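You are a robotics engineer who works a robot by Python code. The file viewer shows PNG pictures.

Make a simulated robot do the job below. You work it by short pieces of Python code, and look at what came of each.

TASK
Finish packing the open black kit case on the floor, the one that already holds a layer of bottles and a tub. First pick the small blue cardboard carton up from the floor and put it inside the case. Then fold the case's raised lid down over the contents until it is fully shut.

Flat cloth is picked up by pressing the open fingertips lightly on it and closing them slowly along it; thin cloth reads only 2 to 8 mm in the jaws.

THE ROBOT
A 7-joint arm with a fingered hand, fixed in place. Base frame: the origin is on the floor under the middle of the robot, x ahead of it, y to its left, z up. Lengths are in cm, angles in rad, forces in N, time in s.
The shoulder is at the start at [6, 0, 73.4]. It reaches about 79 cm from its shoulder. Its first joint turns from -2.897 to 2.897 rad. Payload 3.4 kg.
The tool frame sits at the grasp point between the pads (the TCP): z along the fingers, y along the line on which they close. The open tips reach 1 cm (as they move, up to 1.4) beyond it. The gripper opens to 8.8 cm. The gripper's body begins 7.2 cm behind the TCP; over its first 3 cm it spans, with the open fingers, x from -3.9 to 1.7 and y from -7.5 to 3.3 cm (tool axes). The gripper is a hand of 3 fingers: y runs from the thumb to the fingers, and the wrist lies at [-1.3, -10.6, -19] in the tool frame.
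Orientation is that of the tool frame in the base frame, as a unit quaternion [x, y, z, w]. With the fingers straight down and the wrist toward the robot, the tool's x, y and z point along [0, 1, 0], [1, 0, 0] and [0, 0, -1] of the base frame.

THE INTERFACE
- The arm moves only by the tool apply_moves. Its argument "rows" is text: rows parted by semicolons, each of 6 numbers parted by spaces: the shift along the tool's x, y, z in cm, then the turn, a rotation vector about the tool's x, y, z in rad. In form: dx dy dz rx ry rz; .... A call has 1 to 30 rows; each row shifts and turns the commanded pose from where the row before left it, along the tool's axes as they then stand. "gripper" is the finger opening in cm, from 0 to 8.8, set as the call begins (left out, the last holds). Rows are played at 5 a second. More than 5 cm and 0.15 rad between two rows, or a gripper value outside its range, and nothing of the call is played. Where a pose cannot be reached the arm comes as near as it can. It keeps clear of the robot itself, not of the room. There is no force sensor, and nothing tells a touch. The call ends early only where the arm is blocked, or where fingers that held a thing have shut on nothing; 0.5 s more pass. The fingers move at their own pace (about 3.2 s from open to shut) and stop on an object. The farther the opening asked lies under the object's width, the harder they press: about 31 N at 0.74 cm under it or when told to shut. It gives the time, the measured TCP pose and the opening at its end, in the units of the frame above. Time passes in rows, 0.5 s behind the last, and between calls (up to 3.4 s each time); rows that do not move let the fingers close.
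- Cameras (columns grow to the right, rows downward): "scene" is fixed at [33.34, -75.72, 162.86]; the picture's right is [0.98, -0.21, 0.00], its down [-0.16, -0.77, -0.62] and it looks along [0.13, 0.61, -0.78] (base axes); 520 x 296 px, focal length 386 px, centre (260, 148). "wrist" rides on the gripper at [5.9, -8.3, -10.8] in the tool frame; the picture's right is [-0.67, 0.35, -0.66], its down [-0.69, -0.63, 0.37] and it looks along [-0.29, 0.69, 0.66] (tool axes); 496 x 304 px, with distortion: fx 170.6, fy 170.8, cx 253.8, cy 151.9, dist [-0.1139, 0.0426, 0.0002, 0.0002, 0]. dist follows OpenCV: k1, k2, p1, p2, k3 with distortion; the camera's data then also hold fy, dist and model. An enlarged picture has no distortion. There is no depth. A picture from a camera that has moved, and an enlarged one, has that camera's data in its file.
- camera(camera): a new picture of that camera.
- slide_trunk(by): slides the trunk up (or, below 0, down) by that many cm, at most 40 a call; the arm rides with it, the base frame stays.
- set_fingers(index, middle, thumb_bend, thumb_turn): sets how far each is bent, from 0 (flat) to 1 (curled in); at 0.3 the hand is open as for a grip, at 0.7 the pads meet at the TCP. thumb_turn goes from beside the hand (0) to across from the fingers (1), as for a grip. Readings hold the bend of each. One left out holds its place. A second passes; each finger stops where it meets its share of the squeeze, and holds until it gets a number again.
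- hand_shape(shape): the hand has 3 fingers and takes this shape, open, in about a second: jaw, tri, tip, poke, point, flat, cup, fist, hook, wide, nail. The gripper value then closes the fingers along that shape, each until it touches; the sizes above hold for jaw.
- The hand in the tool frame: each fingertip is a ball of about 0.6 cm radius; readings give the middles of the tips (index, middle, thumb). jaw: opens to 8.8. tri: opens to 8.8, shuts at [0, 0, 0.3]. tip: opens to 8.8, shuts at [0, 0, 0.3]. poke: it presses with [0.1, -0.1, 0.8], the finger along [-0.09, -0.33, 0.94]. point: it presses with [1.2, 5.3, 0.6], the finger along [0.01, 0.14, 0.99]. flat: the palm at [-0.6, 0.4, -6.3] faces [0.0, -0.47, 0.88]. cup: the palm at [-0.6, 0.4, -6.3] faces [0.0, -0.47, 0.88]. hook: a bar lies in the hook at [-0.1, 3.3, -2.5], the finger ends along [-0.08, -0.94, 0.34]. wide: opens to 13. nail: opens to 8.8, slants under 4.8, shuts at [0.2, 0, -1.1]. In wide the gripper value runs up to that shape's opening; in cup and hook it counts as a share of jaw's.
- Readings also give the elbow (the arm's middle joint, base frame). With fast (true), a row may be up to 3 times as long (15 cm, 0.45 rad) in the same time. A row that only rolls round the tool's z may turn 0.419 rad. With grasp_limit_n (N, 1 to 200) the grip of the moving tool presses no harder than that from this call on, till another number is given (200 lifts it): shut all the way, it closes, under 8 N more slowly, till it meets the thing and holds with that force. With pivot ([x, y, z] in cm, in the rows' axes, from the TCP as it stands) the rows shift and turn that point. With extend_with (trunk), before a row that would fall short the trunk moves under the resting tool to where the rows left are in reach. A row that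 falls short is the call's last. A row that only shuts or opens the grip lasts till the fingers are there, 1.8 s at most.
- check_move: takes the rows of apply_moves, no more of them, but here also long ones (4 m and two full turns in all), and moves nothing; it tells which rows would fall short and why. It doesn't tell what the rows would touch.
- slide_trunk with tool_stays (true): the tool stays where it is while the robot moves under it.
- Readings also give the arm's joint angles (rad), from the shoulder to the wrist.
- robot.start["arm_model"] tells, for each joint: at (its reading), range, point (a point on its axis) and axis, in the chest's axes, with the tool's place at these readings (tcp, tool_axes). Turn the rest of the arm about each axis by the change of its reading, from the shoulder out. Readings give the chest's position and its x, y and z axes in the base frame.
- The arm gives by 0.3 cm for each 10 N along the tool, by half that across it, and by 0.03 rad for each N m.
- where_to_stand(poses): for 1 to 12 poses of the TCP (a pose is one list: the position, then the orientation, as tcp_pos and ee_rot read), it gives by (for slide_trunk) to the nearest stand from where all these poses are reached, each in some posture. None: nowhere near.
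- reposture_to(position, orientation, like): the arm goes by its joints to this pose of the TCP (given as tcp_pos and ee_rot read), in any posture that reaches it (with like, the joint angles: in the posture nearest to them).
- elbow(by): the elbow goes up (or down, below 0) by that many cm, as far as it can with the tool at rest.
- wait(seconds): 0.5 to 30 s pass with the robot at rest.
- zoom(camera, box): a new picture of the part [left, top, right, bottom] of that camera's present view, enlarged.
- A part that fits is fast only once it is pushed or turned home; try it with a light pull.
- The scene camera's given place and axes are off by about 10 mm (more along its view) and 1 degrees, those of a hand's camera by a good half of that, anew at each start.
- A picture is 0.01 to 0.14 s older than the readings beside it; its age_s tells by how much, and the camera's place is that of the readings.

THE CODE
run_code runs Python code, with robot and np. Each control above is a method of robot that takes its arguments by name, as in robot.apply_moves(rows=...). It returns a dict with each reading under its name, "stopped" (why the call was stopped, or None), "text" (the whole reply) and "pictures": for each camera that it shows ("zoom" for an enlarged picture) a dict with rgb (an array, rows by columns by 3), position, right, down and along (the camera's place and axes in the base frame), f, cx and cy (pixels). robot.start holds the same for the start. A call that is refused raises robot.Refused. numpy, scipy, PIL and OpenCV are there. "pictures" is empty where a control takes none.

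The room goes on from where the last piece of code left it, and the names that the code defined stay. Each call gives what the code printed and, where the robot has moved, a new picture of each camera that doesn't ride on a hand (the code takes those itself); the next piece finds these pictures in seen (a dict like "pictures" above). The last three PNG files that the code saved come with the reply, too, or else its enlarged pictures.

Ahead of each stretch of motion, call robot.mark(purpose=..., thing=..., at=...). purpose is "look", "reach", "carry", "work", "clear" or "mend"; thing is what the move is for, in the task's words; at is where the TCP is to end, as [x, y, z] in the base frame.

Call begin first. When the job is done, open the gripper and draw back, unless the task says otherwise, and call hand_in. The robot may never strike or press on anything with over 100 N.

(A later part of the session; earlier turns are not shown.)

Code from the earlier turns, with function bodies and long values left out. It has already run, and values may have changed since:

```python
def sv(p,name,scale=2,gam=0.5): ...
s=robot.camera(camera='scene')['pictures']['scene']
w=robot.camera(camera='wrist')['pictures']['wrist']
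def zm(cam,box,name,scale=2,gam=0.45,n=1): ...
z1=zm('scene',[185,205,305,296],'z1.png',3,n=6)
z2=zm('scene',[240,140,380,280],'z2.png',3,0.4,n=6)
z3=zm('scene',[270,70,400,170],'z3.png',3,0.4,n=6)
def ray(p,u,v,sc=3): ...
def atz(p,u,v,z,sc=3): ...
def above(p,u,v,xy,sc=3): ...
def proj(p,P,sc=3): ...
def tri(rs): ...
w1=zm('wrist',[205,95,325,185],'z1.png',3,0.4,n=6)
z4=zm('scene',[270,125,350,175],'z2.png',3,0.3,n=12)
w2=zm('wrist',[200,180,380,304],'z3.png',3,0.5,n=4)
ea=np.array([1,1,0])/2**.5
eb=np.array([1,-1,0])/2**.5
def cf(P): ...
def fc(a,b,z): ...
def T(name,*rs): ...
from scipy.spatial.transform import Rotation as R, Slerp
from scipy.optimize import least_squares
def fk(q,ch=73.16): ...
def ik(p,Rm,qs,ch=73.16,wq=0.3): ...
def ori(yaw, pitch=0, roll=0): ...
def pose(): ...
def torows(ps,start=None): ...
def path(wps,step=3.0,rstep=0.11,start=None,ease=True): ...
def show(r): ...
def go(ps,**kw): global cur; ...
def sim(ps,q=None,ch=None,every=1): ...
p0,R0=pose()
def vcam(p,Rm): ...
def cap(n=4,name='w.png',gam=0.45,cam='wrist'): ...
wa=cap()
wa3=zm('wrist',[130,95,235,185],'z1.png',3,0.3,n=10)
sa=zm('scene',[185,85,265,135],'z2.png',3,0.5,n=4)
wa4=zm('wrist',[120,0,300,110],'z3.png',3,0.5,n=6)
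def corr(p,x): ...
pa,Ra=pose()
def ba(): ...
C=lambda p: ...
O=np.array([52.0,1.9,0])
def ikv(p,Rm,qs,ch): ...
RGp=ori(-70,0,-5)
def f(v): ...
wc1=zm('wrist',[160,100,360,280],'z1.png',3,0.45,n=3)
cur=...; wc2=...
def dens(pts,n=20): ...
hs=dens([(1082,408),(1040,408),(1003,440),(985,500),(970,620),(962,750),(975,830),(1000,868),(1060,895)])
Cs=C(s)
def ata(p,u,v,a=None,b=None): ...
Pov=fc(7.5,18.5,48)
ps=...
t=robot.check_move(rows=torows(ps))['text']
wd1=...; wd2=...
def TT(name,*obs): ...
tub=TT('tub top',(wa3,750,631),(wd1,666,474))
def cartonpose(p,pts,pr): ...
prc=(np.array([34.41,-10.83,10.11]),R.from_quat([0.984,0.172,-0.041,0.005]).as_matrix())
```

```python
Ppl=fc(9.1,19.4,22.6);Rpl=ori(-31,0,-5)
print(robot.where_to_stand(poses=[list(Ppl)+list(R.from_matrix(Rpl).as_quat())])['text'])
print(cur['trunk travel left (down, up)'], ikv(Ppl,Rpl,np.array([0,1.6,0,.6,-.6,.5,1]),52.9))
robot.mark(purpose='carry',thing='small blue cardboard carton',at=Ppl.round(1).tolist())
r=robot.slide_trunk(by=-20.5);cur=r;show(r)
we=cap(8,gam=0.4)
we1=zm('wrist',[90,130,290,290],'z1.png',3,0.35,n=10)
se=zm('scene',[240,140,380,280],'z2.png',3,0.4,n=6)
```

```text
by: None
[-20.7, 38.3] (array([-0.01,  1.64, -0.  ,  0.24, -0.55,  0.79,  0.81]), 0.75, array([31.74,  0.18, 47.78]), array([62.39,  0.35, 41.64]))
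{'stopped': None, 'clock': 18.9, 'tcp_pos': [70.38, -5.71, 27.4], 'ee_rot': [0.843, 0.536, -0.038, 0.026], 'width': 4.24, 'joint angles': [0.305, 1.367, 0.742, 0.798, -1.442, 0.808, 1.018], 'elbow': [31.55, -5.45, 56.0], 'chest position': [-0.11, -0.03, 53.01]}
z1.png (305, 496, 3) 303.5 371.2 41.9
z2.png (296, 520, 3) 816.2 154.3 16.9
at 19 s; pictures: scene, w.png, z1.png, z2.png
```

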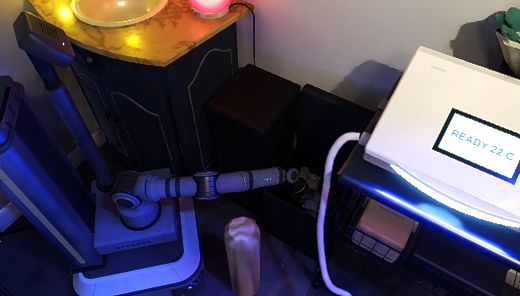

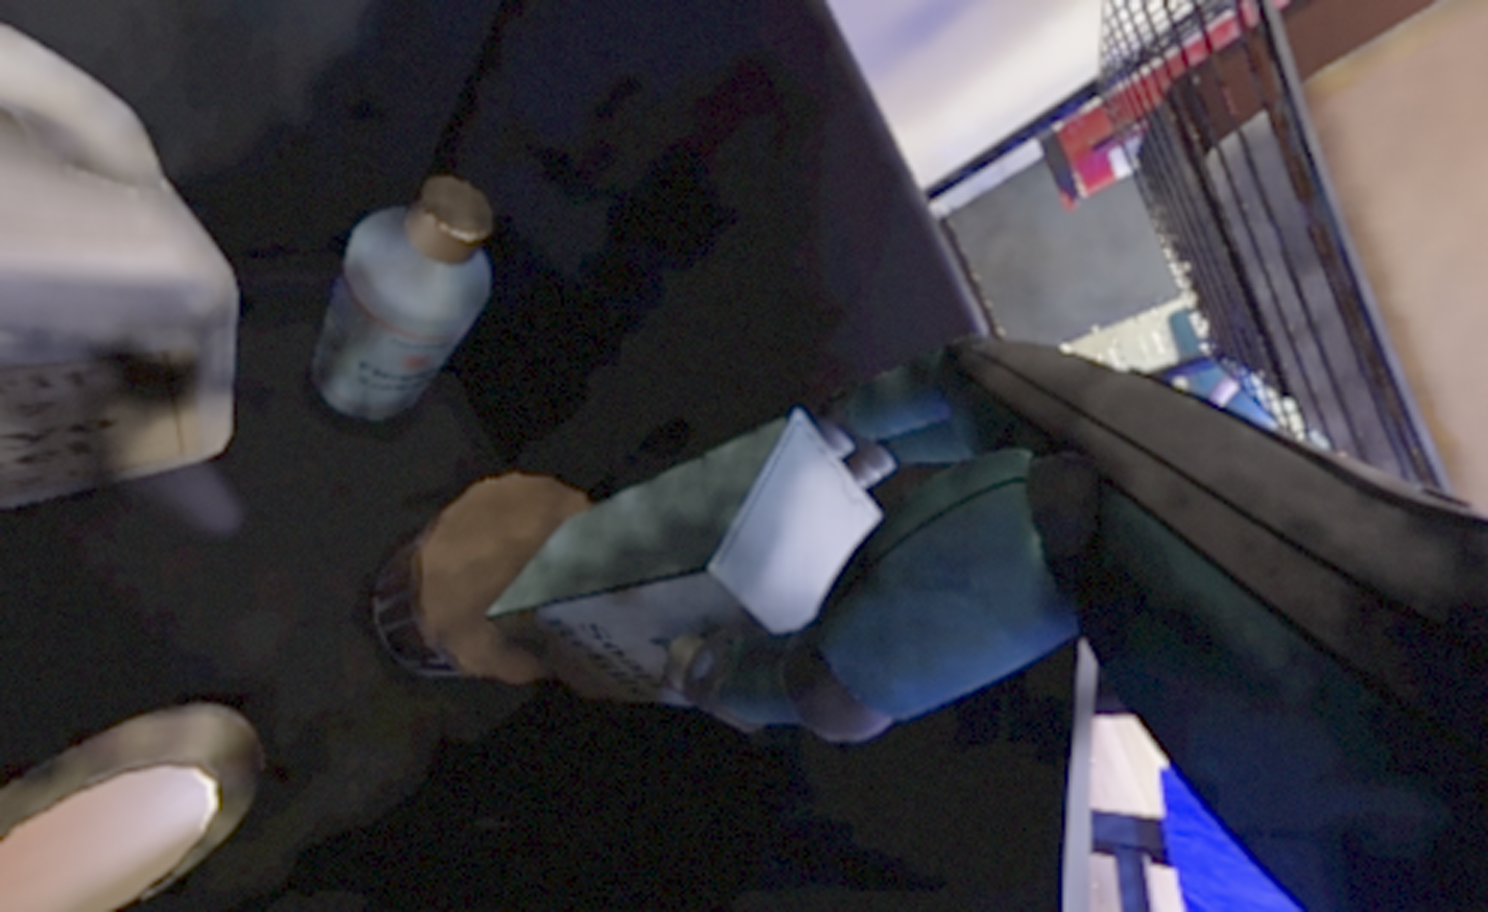

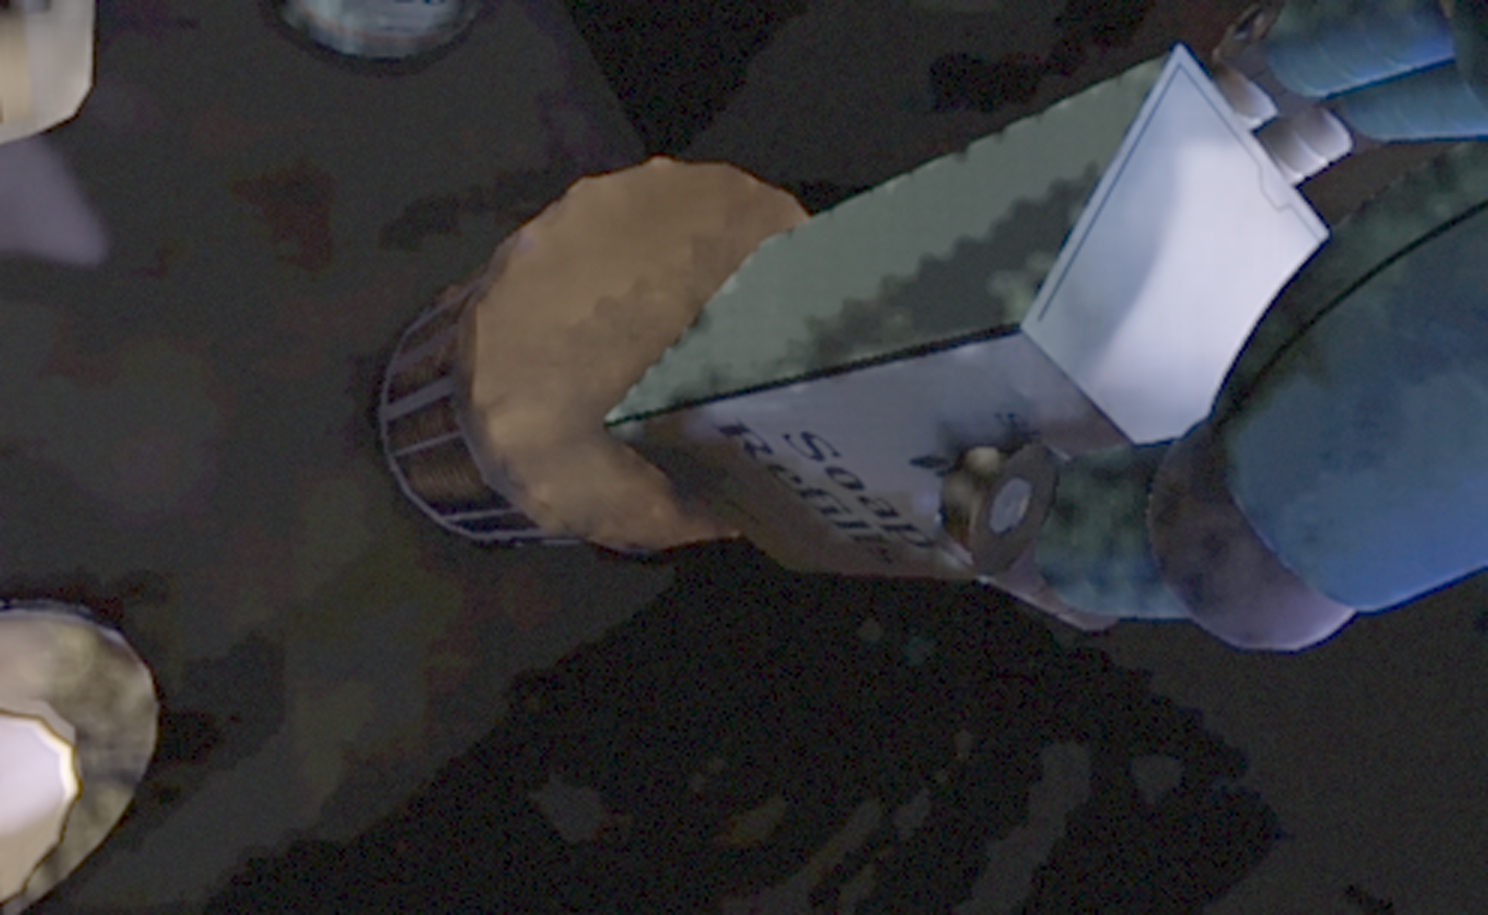

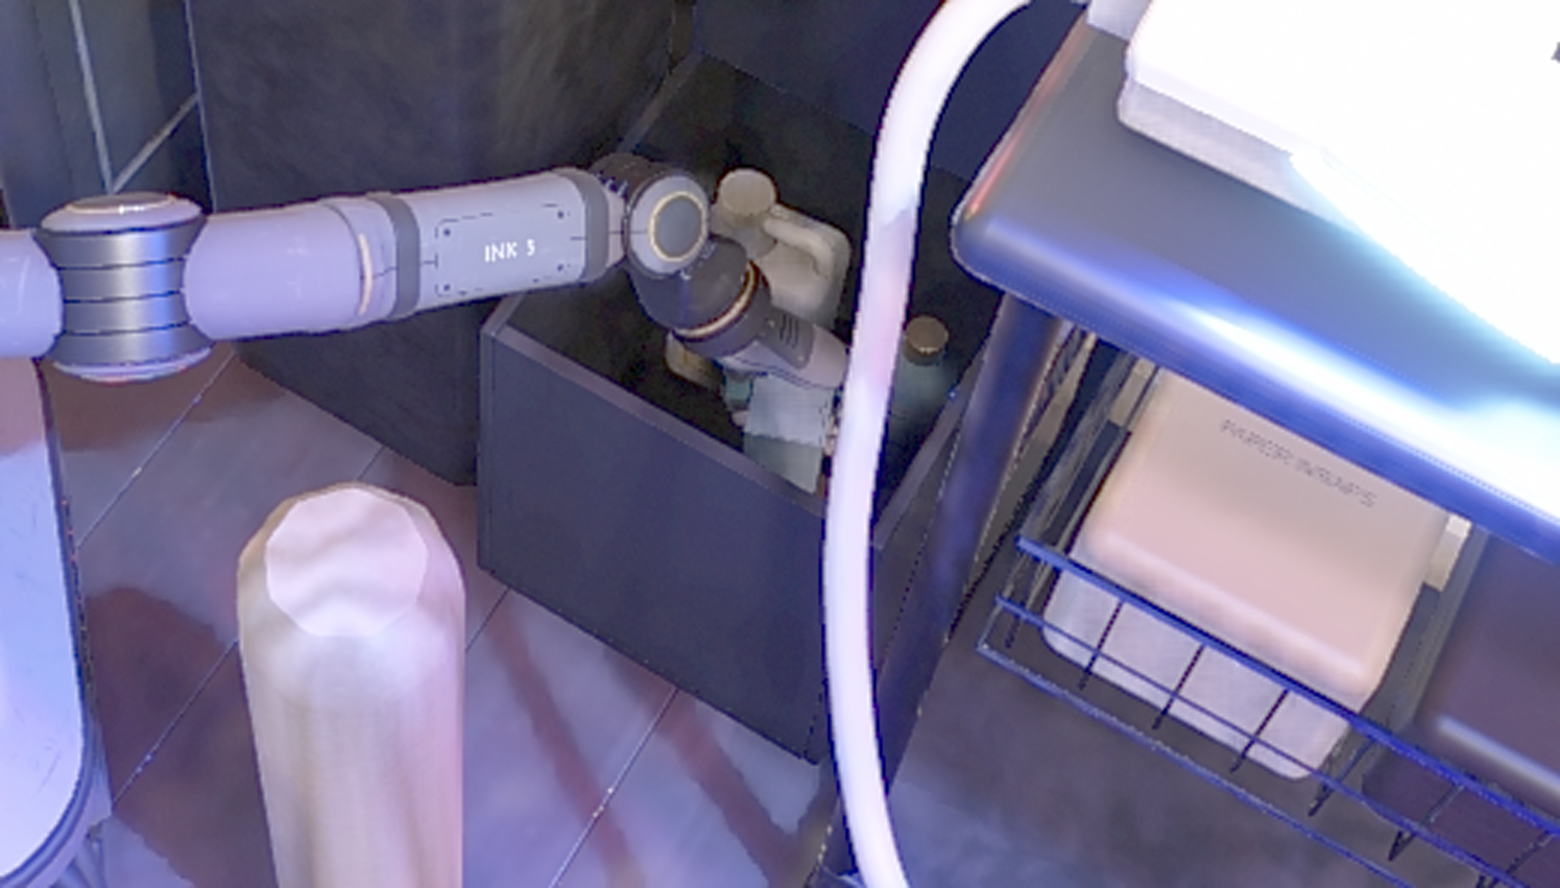

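```python
E=[(wd1,[(533,500),(565,408),(680,359),(760,382),(797,450),(770,532),(655,590),(570,567)]),(wa3,[(643,610),(670,558),(740,533),(815,560),(856,635),(835,698),(745,728),(675,690)]),(we1,[(808,212),(780,186),(730,163),(655,157),(580,180),(512,235),(474,310),(472,392),(505,470),(560,530),(650,552)]),(z1,[(1400,84),(1440,83),(1480,95)])]
def f(v): return np.concatenate([[np.linalg.norm(atz(C(p),*q,v[2])[:2]-v[:2])-v[3] for q in qs] for p,qs in E])
so=least_squares(f,[72,-5.5,12.6,5]);tub=so.x;print('tub',tub,cf(tub[:3]),so.fun)
bot,Rc=cartonpose(we1,[(1020,323),(1177,42),(604,423),(762,243),(788,570)],pose())
p,Rm=pose();print('bottom now',p+Rm@bot)
for yaw in(-22,-26):
  for short in (0.6,0.9,1.2,1.5):
    Rp=ori(yaw,0,-5);Pp=tub[:3]-short*np.array([0.997,-0.08,0])-Rp@bot
    print(yaw,short,Pp,cf(Pp),ikv(Pp,Rp,np.array([0,1.6,0,.6,-.6,.5,1]),53)[:2],robot.check_move(rows=torows(path([(Pp,Rp)],step=1.2)))['text'][:200])
```

```text
tub [72.39 -5.89 12.36  5.  ] [ 8.91 19.93 12.36] [-0.07  0.13  0.04  0.06  0.06  0.1  -0.05 -0.09  0.06  0.14  0.23  0.24
  0.04 -0.12 -0.16 -0.19 -0.2  -0.12 -0.11 -0.11 -0.08 -0.    0.04  0.03
  0.04  0.21  0.17 -0.01 -0.11 -0.18]
top [-0.29 -0.34 -2.59] rot [-1.24  4.14  0.4 ] bottom [ 0.61 -0.07  9.87] res 2.9833255850079468 axis world [ 0.01 -0.03 -1.  ]
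bottom now [70.22 -5.96 17.51]
-22 0.6 [71.96 -5.64 22.25] [ 8.78 19.44 22.25] (array([ 0.02,  1.64,  0.  ,  0.26, -0.44,  0.7 ,  0.59]), 0.0) every row is in reach
fingertips at the last pose, as now bent (base frame): [[74.6, -6.3, 21.8], [74.1, -7.6, 21.9], [69.2, -4.6, 21.9]]
-22 0.9 [71.66 -5.61 22.25] [ 8.59 19.21 22.25] (array([ 0.02,  1.54,  0.  ,  0.44, -0.49,  0.63,  0.66]), 0.0) every row is in reach
fingertips at the last pose, as now bent (base frame): [[74.3, -6.2, 21.8], [73.8, -7.5, 22.0], [68.9, -4.6, 21.9]]
-22 1.2 [71.36 -5.59 22.25] [ 8.39 18.98 22.25] (array([ 0.02,  1.49,  0.  ,  0.53, -0.52,  0.59,  0.69]), 0.0) every row is in reach
fingertips at the last pose, as now bent (base frame): [[74.1, -6.2, 21.8], [73.5, -7.5, 21.9], [68.6, -4.6, 21.9]]
-22 1.5 [71.06 -5.57 22.25] [ 8.2  18.76 22.25] (array([ 0.02,  1.46,  0.  ,  0.59, -0.55,  0.56,  0.72]), 0.0) every row is in reach
fingertips at the last pose, as now bent (base frame): [[73.7, -6.2, 21.8], [73.2, -7.5, 21.9], [68.3, -4.5, 21.9]]
-26 0.6 [71.97 -5.65 22.25] [ 8.78 19.46 22.25] (array([ 0.01,  1.65, -0.  ,  0.24, -0.49,  0.74,  0.69]), 0.28) every row is in reach
fingertips at the last pose, as now bent (base frame): [[74.6, -6.5, 21.8], [74.0, -7.7, 21.9], [69.3, -4.4, 21.9]]
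-26 0.9 [71.67 -5.63 22.25] [ 8.59 19.23 22.25] (array([ 0.01,  1.65, -0.  ,  0.24, -0.49,  0.74,  0.69]), 0.02) every row is in reach
fingertips at the last pose, as now bent (base frame): [[74.3, -6.4, 21.8], [73.7, -7.7, 22.0], [69.0, -4.4, 21.9]]
-26 1.2 [71.37 -5.6  22.25] [ 8.39 19.   22.25] (array([ 0.01,  1.54,  0.  ,  0.43, -0.55,  0.67,  0.76]), 0.0) every row is in reach
fingertips at the last pose, as now bent (base frame): [[74.0, -6.4, 21.8], [73.4, -7.7, 21.9], [68.7, -4.4, 21.9]]
-26 1.5 [71.07 -5.58 22.25] [ 8.2  18.77 22.25] (array([ 0.01,  1.49,  0.  ,  0.52, -0.57,  0.63,  0.8 ]), 0.0) every row is in reach
fingertips at the last pose, as now bent (base frame): [[73.7, -6.4, 21.8], [73.1, -7.6, 21.9], [68.4, -4.4, 21.9]]
at 19 s; pictures: scene
```

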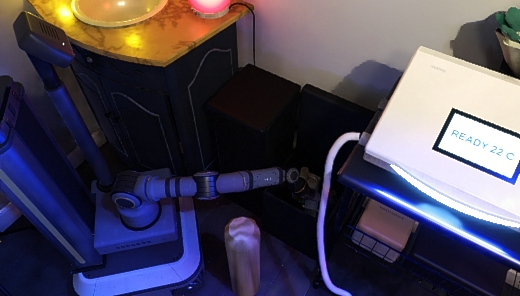

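```python
Rp=ori(-25,-0.5,-5);Pp=tub[:3]-1.15*np.array([0.997,-0.08,0])-Rp@bot+np.array([0,0.15,0])
ps=path([(Pp+[-0.1,0,1.5],Rp),(Pp,Rp)],step=1.0)
print(Pp,robot.check_move(rows=torows(ps))['text'])
robot.mark(purpose='carry',thing='small blue cardboard carton',at=Pp.round(1).tolist())
r=go(ps)
wf1=zm('wrist',[90,130,290,290],'z1.png',3,0.35,n=10)
sf=zm('scene',[270,160,350,220],'z2.png',3,0.4,n=6)
```

```text
[71.5  -5.49 22.25] every row is in reach
fingertips at the last pose, as now bent (base frame): [[74.2, -6.3, 21.8], [73.6, -7.5, 21.9], [68.8, -4.3, 21.9]]
{'stopped': None, 'clock': 20.6, 'tcp_pos': [71.56, -5.68, 22.4], 'ee_rot': [0.841, 0.539, -0.037, 0.019], 'width': 4.24, 'joint angles': [0.175, 1.613, 0.768, 0.41, -1.37, 0.787, 0.827], 'elbow': [31.88, -2.37, 49.78], 'chest position': [-0.13, -0.02, 53.04]}
z1.png (305, 496, 3) 303.5 371.2 41.9
z2.png (296, 520, 3) 1904.5 13.3 -59.2
at 21 s; pictures: scene, z1.png, z2.png
```

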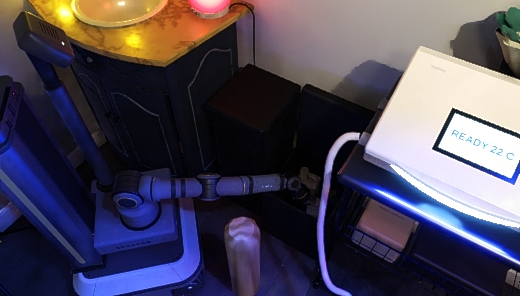

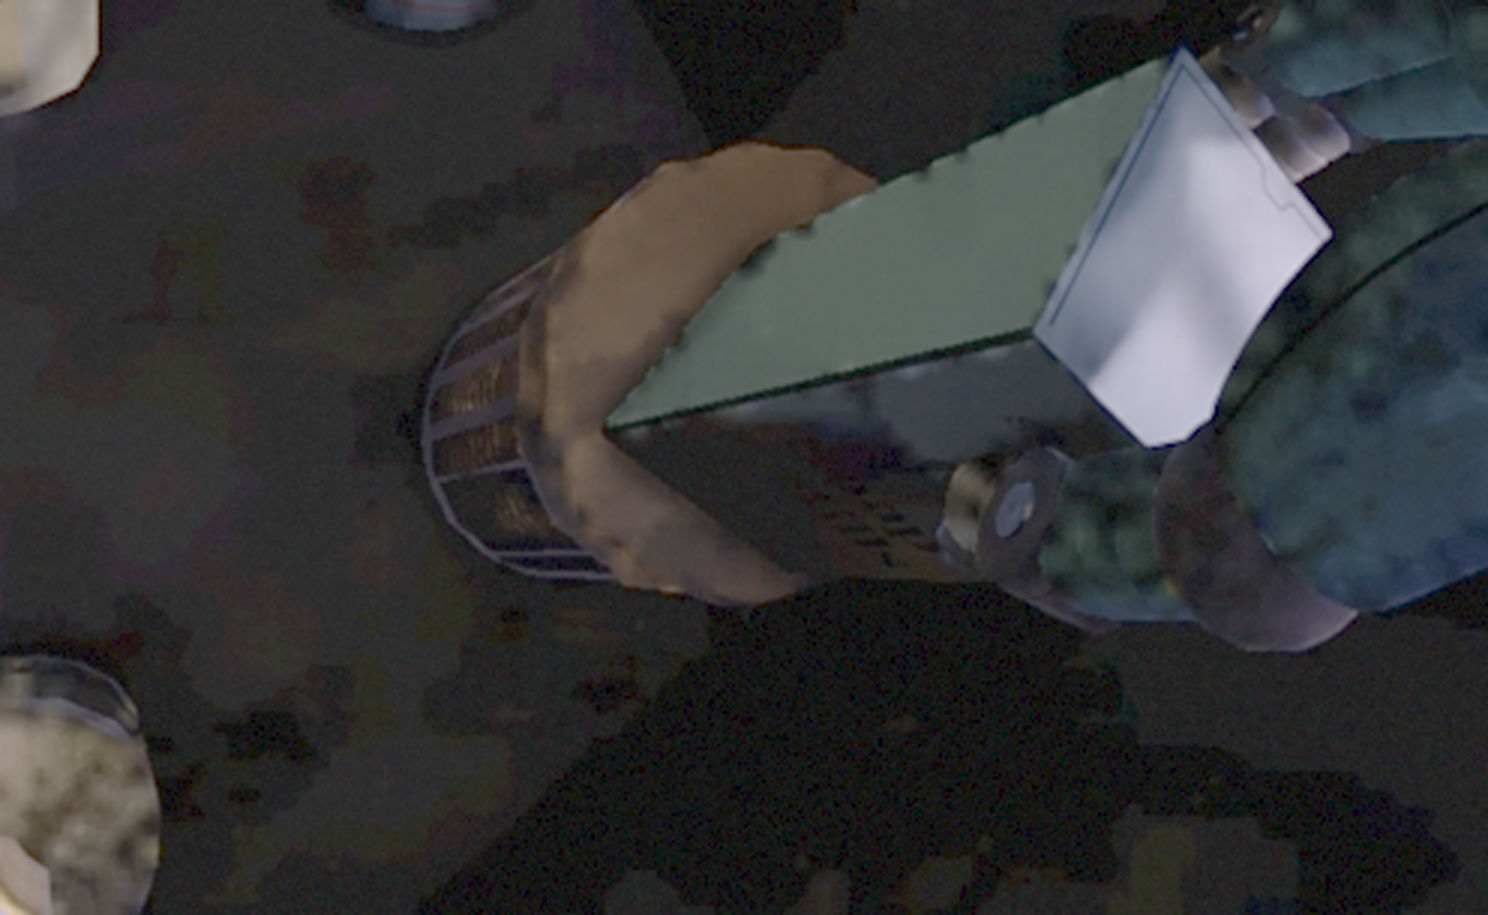

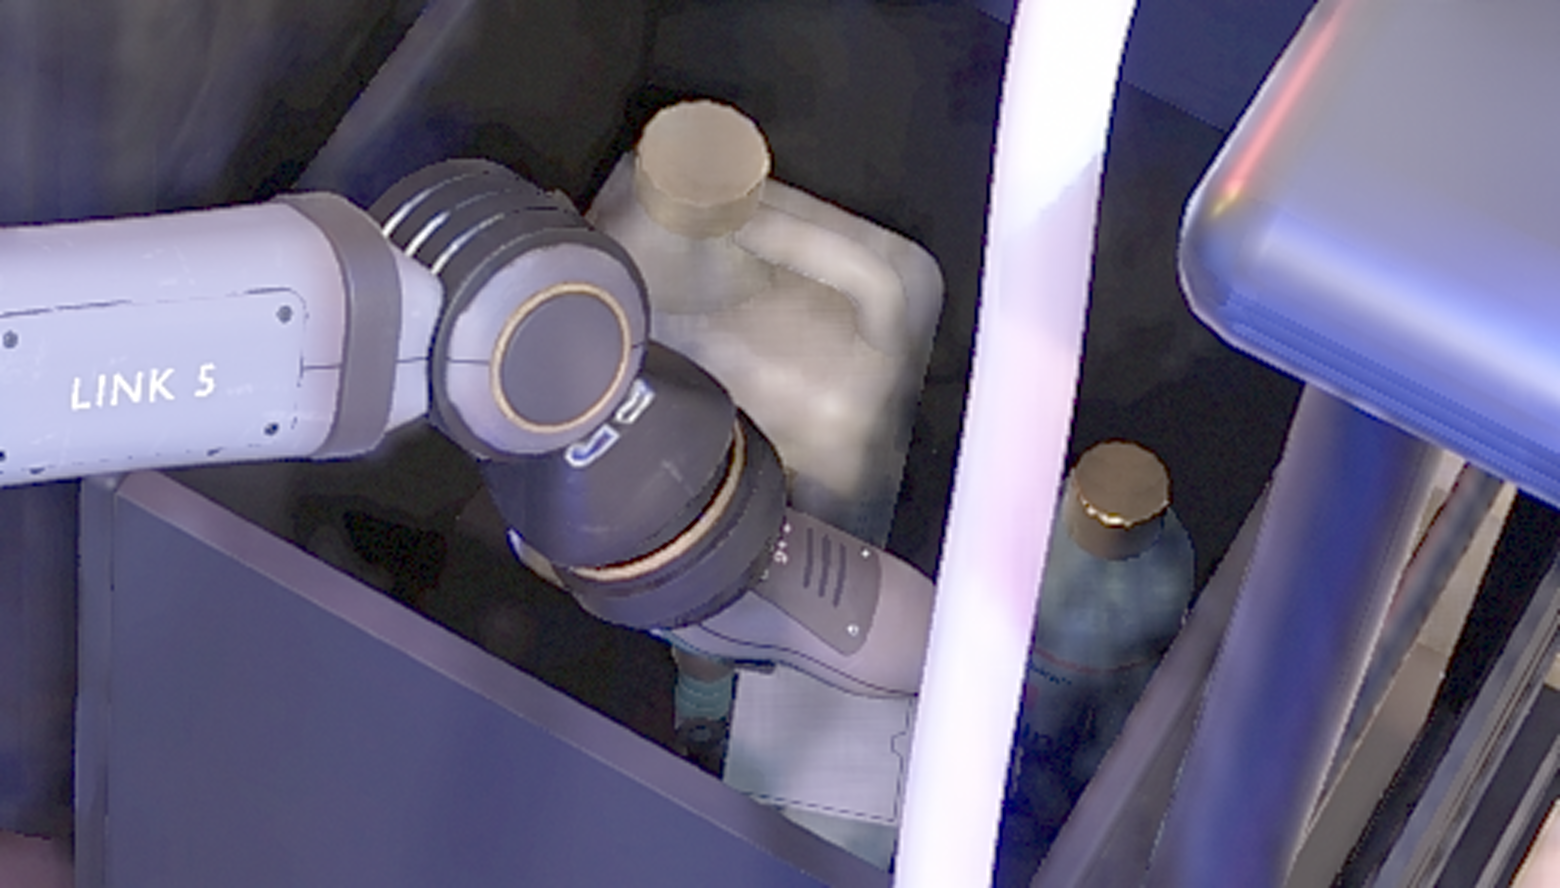

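```python
E.append((wf1,[(875,180),(825,149),(750,142),(665,163),(590,228),(548,310),(545,415),(630,570),(735,603)]))
so=least_squares(f,[72,-5.5,12.6,5]);print('tub',so.x)
bot,Rc=cartonpose(wf1,[(1032,329),(1182,45),(604,428),(764,245),(790,574)],pose())
p,Rm=pose();B=p+Rm@bot;print('bottom now',B)
if abs(B[2]-so.x[2])<0.5:
    robot.mark(purpose='clear',thing='small blue cardboard carton',at=[71.5,-5.7,46.4])
    r=robot.apply_moves(rows='0 0 0 0 0 0',gripper=7.8);cur=r;show(r)
    wg1=zm('wrist',[90,130,290,290],'z1.png',3,0.35,n=6)
    if r['width']>7.2:
        r=robot.slide_trunk(by=24);cur=r;show(r)
        wg2=zm('wrist',[40,110,270,290],'z2.png',3,0.35,n=8)
        wg=cap(8,gam=0.4)
```

```text
tub [72.36 -5.9  12.43  4.98]
top [-0.39 -0.32 -2.63] rot [-0.95  4.23 -0.02] bottom [ 0.54 -0.11  9.84] res 2.738269182715783 axis world [ 0.   -0.01 -1.  ]
bottom now [71.27 -5.86 12.55]
{'stopped': None, 'clock': 22.0, 'tcp_pos': [71.43, -5.52, 22.18], 'ee_rot': [0.841, 0.539, -0.037, 0.019], 'width': 7.99, 'joint angles': [0.175, 1.616, 0.764, 0.412, -1.374, 0.784, 0.831], 'elbow': [32.01, -2.25, 49.67], 'chest position': [-0.12, -0.02, 53.03]}
z1.png (305, 496, 3) 303.5 371.2 41.9
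{'stopped': None, 'clock': 25.2, 'tcp_pos': [71.37, -5.47, 46.15], 'ee_rot': [0.841, 0.54, -0.039, 0.018], 'width': 7.98, 'joint angles': [0.171, 1.623, 0.784, 0.398, -1.386, 0.792, 0.826], 'elbow': [31.85, -2.08, 73.28], 'chest position': [-0.02, 0.05, 76.83]}
z2.png (305, 496, 3) 268.7 414.4 70.4
at 25 s; pictures: scene, z1.png, z2.png, w.png
```

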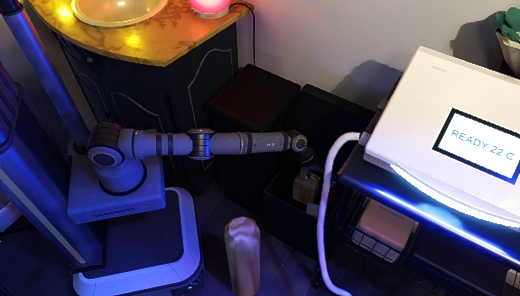

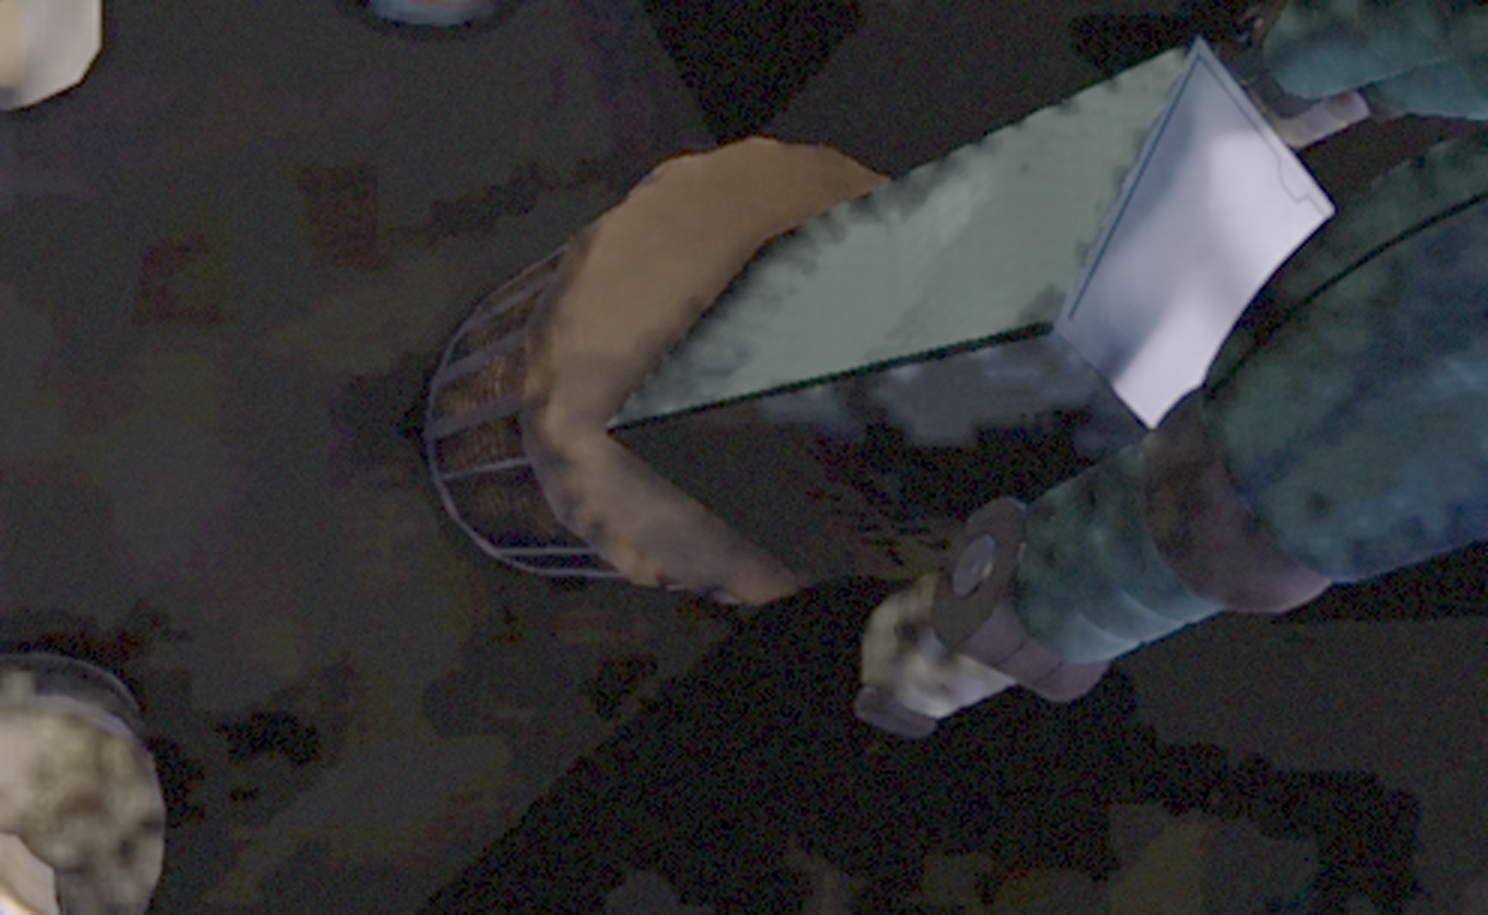

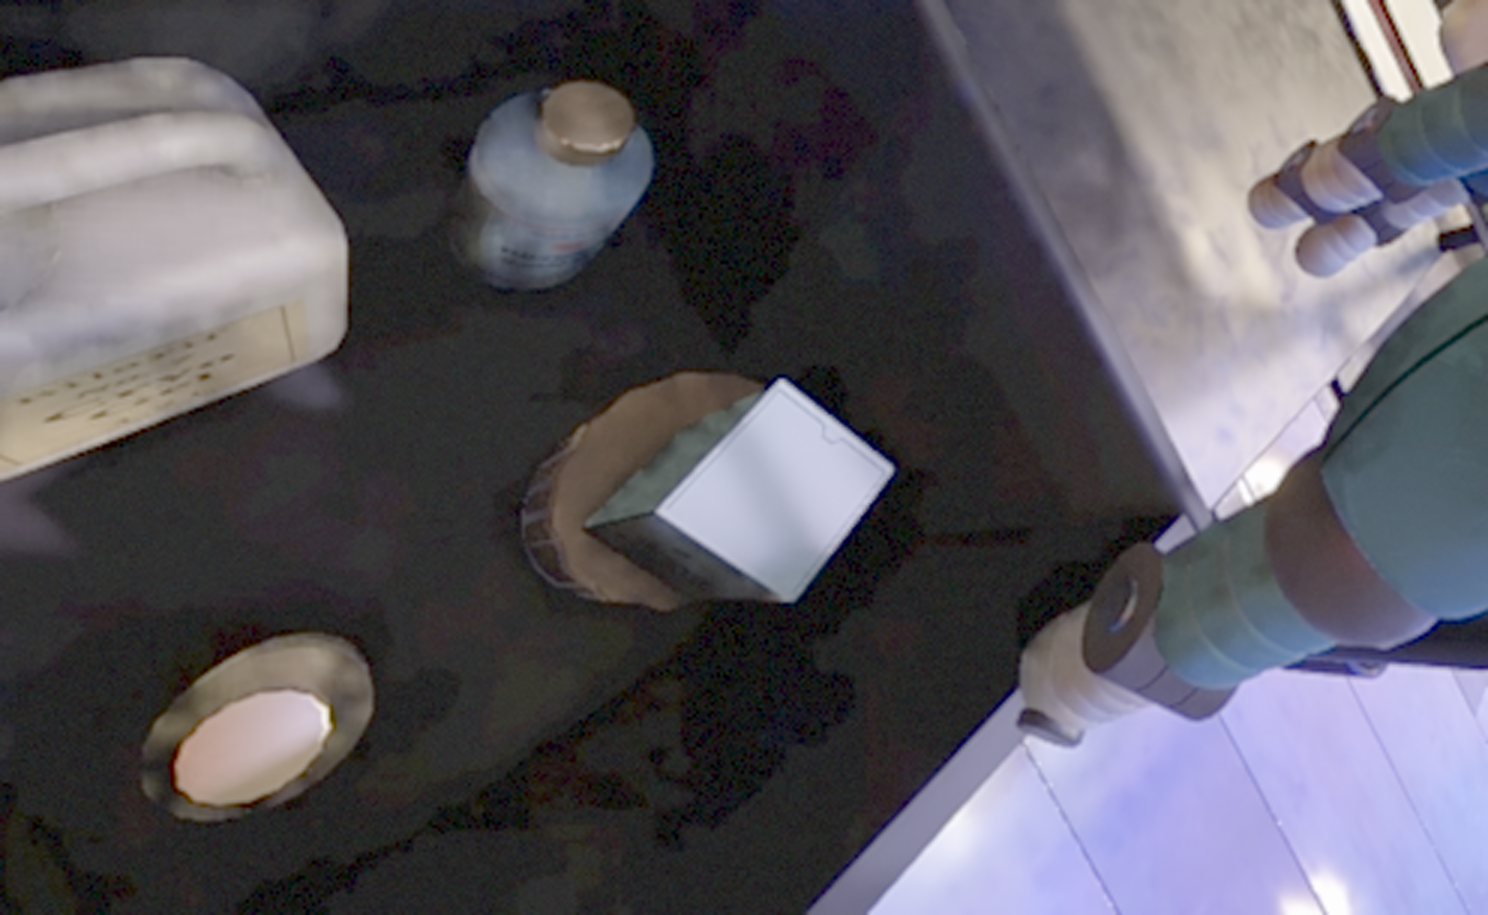

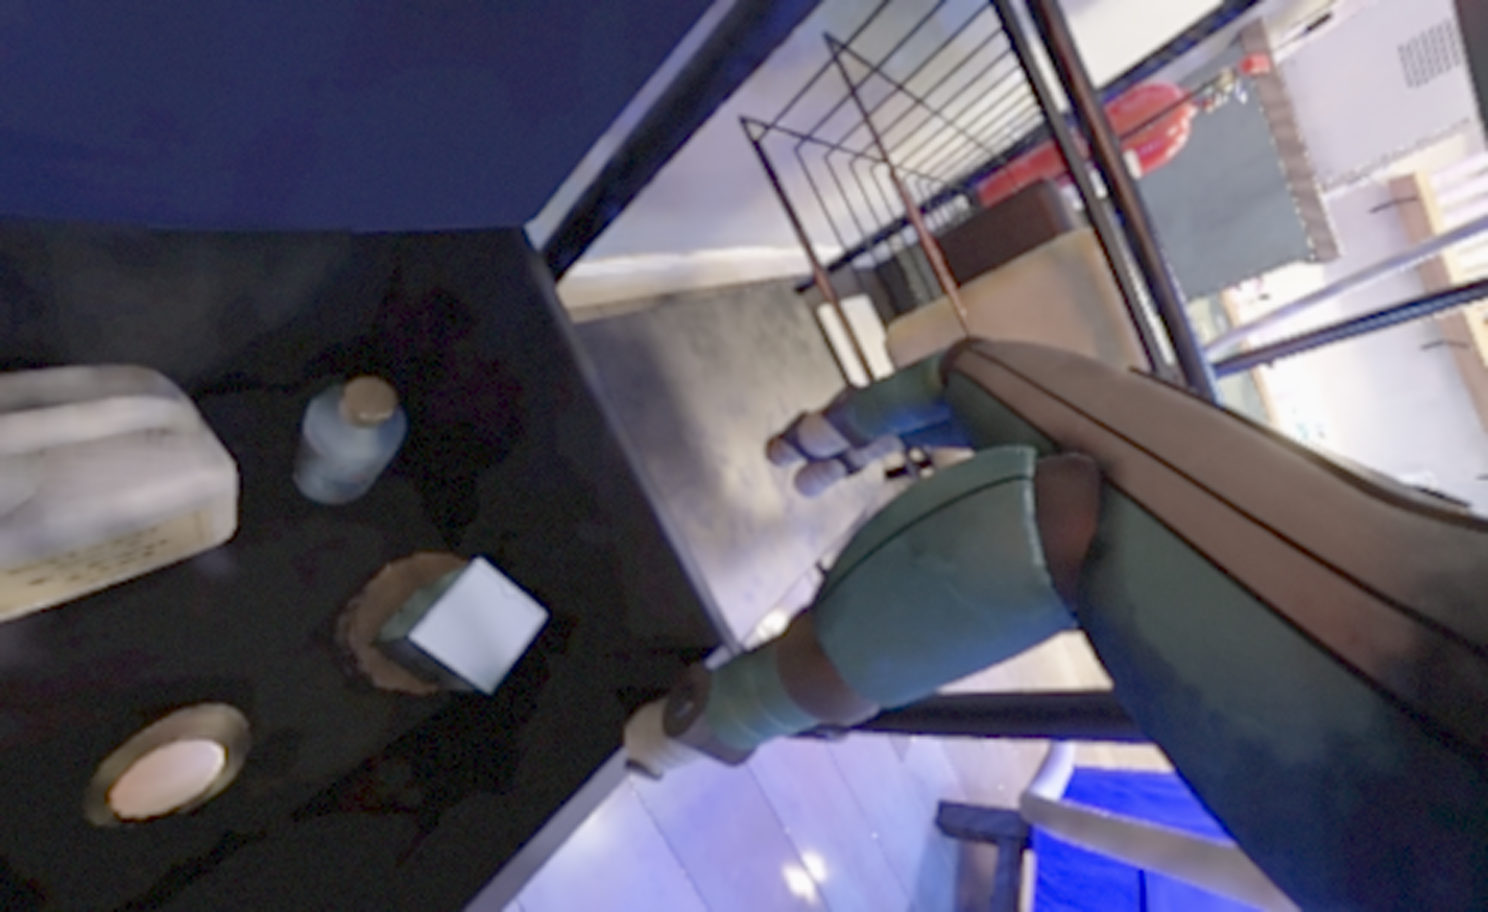

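```python
def toolpt(p,u,v,x,pr):
    o,d=ray(C(p),u,v);o=pr[1].T@(o-pr[0]);d=pr[1].T@d;return o+d*(x-o[0])/d[0]
for n,q,x in[('tip',(997,683),-.94),('DIP',(1016,657),-1.7),('PIP',(998,555),-1.9),('MCP',(845,370),-1.5),('thtip',(421,577),0),('thIP',(440,528),-.8),('thMCP',(483,380),0),('palm1',(760,412),-2.3),('palm2',(560,350),-2.5),('heel',(340,325),-3),('ring',(330,160),-1.3)]:
    print(n,toolpt(sa,*q,x,(pa,Ra)))
for n,q,x in[('thIP',(297,405),.8),('thMCP',(640,300),0)]: print(n,toolpt(w2,*q,x,(p0,R0)))
for n,q,x in[('thenar',(870,530),0),('thenar',(960,462),0),('thenar',(1030,450),0),('iMCP',(985,375),.6)]: print(n,toolpt(w,*q,x,(p0,R0)))
# lid lines along b: intersect in a-z plane
def az(obs):
    A=[];b=[]
    for p,u,v in obs:
        o,d=ray(C(p),u,v);o=cf(o)[[0,2]];d=np.array([d@ea,d[2]]);d/=np.linalg.norm(d);n=np.array([-d[1],d[0]]);A.append(n);b.append(n@o)
    A=np.array(A);x=np.linalg.lstsq(A,b,rcond=None)[0];return x,A@x-b
print('low edge',az([(z4,660,459),(z4,1050,650),(wa3,730,72),(wa3,900,65),(wd2,100,354),(wd2,900,366),(wg,100,222),(wg,500,228)]))
print('top outer silhouette',az([(z3,600,146),(z3,1130,371),(wa4,600,13),(wa4,1030,228),(w1,780,255),(w1,980,310)]))
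print('top inner',az([(z3,520,186),(z3,780,300),(wa4,400,35),(wa4,780,205),(w1,760,325),(w1,870,355)]))
print('right edge',[ata(wa4,*q,b=27.7) for q in[(1085,350),(880,590),(675,825)]],[ata(wd2,*q,b=27.7) for q in[(1215,0),(1050,215),(945,355)]])
print('left edge',[ata(z3,*q,b=0.2) for q in[(486,175),(462,400),(440,675)]])
print('bin',TT('bin back',(z3,477,143),(w1,541,226)))
print('trolley', az([(s,1015,530),(wa,1145,365)]), ata(s,1020,520,b=30))
```

```text
tip [-0.94  4.85  0.32]
DIP [-1.7   5.36 -1.25]
PIP [-1.9   5.2  -3.89]
MCP [-1.5   2.85 -7.36]
thtip [ 0.   -5.08  0.25]
thIP [-0.8  -4.35 -1.91]
thMCP [ 0.   -3.53 -4.68]
palm1 [-2.3   1.63 -7.06]
palm2 [-2.5  -1.4  -8.21]
heel [-3.   -4.7  -8.79]
ring [ -1.3   -5.04 -10.63]
thIP [ 0.8  -4.6  -1.77]
thMCP [ 0.   -3.46 -4.18]
thenar [ 0.   -0.27 -4.13]
thenar [ 0.    0.83 -6.09]
thenar [ 0.    0.37 -7.5 ]
iMCP [ 0.6   2.58 -6.9 ]
low edge (array([27.27, 31.85]), array([ 0.04,  0.01,  0.04,  0.07, -0.1 , -0.03, -0.02, -0.01]))
top outer silhouette (array([28.06, 68.91]), array([ 0.19,  0.18, -0.09,  0.  , -0.14, -0.14]))
top inner (array([25.38, 67.92]), array([ 0.26,  0.31, -0.21,  0.01, -0.28, -0.1 ]))
right edge [array([25.14, 27.7 , 67.43]), array([25.62, 27.7 , 53.53]), array([26.53, 27.7 , 33.47])] [array([25.71, 27.7 , 49.67]), array([26.04, 27.7 , 41.9 ]), array([26.28, 27.7 , 34.2 ])]
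left edge [array([24.97,  0.2 , 67.78]), array([25.31,  0.2 , 54.29]), array([26.67,  0.2 , 33.69])]
bin back [71.6  25.43 63.96] case frame [30.5  -2.78 63.96] [0.24, 0.24]
bin [71.6  25.43 63.96]
trolley (array([-13.67,  85.28]), array([ 0., -0.])) [-13.51  30.    86.6 ]
at 25 s; pictures: none, as the robot has not moved
```

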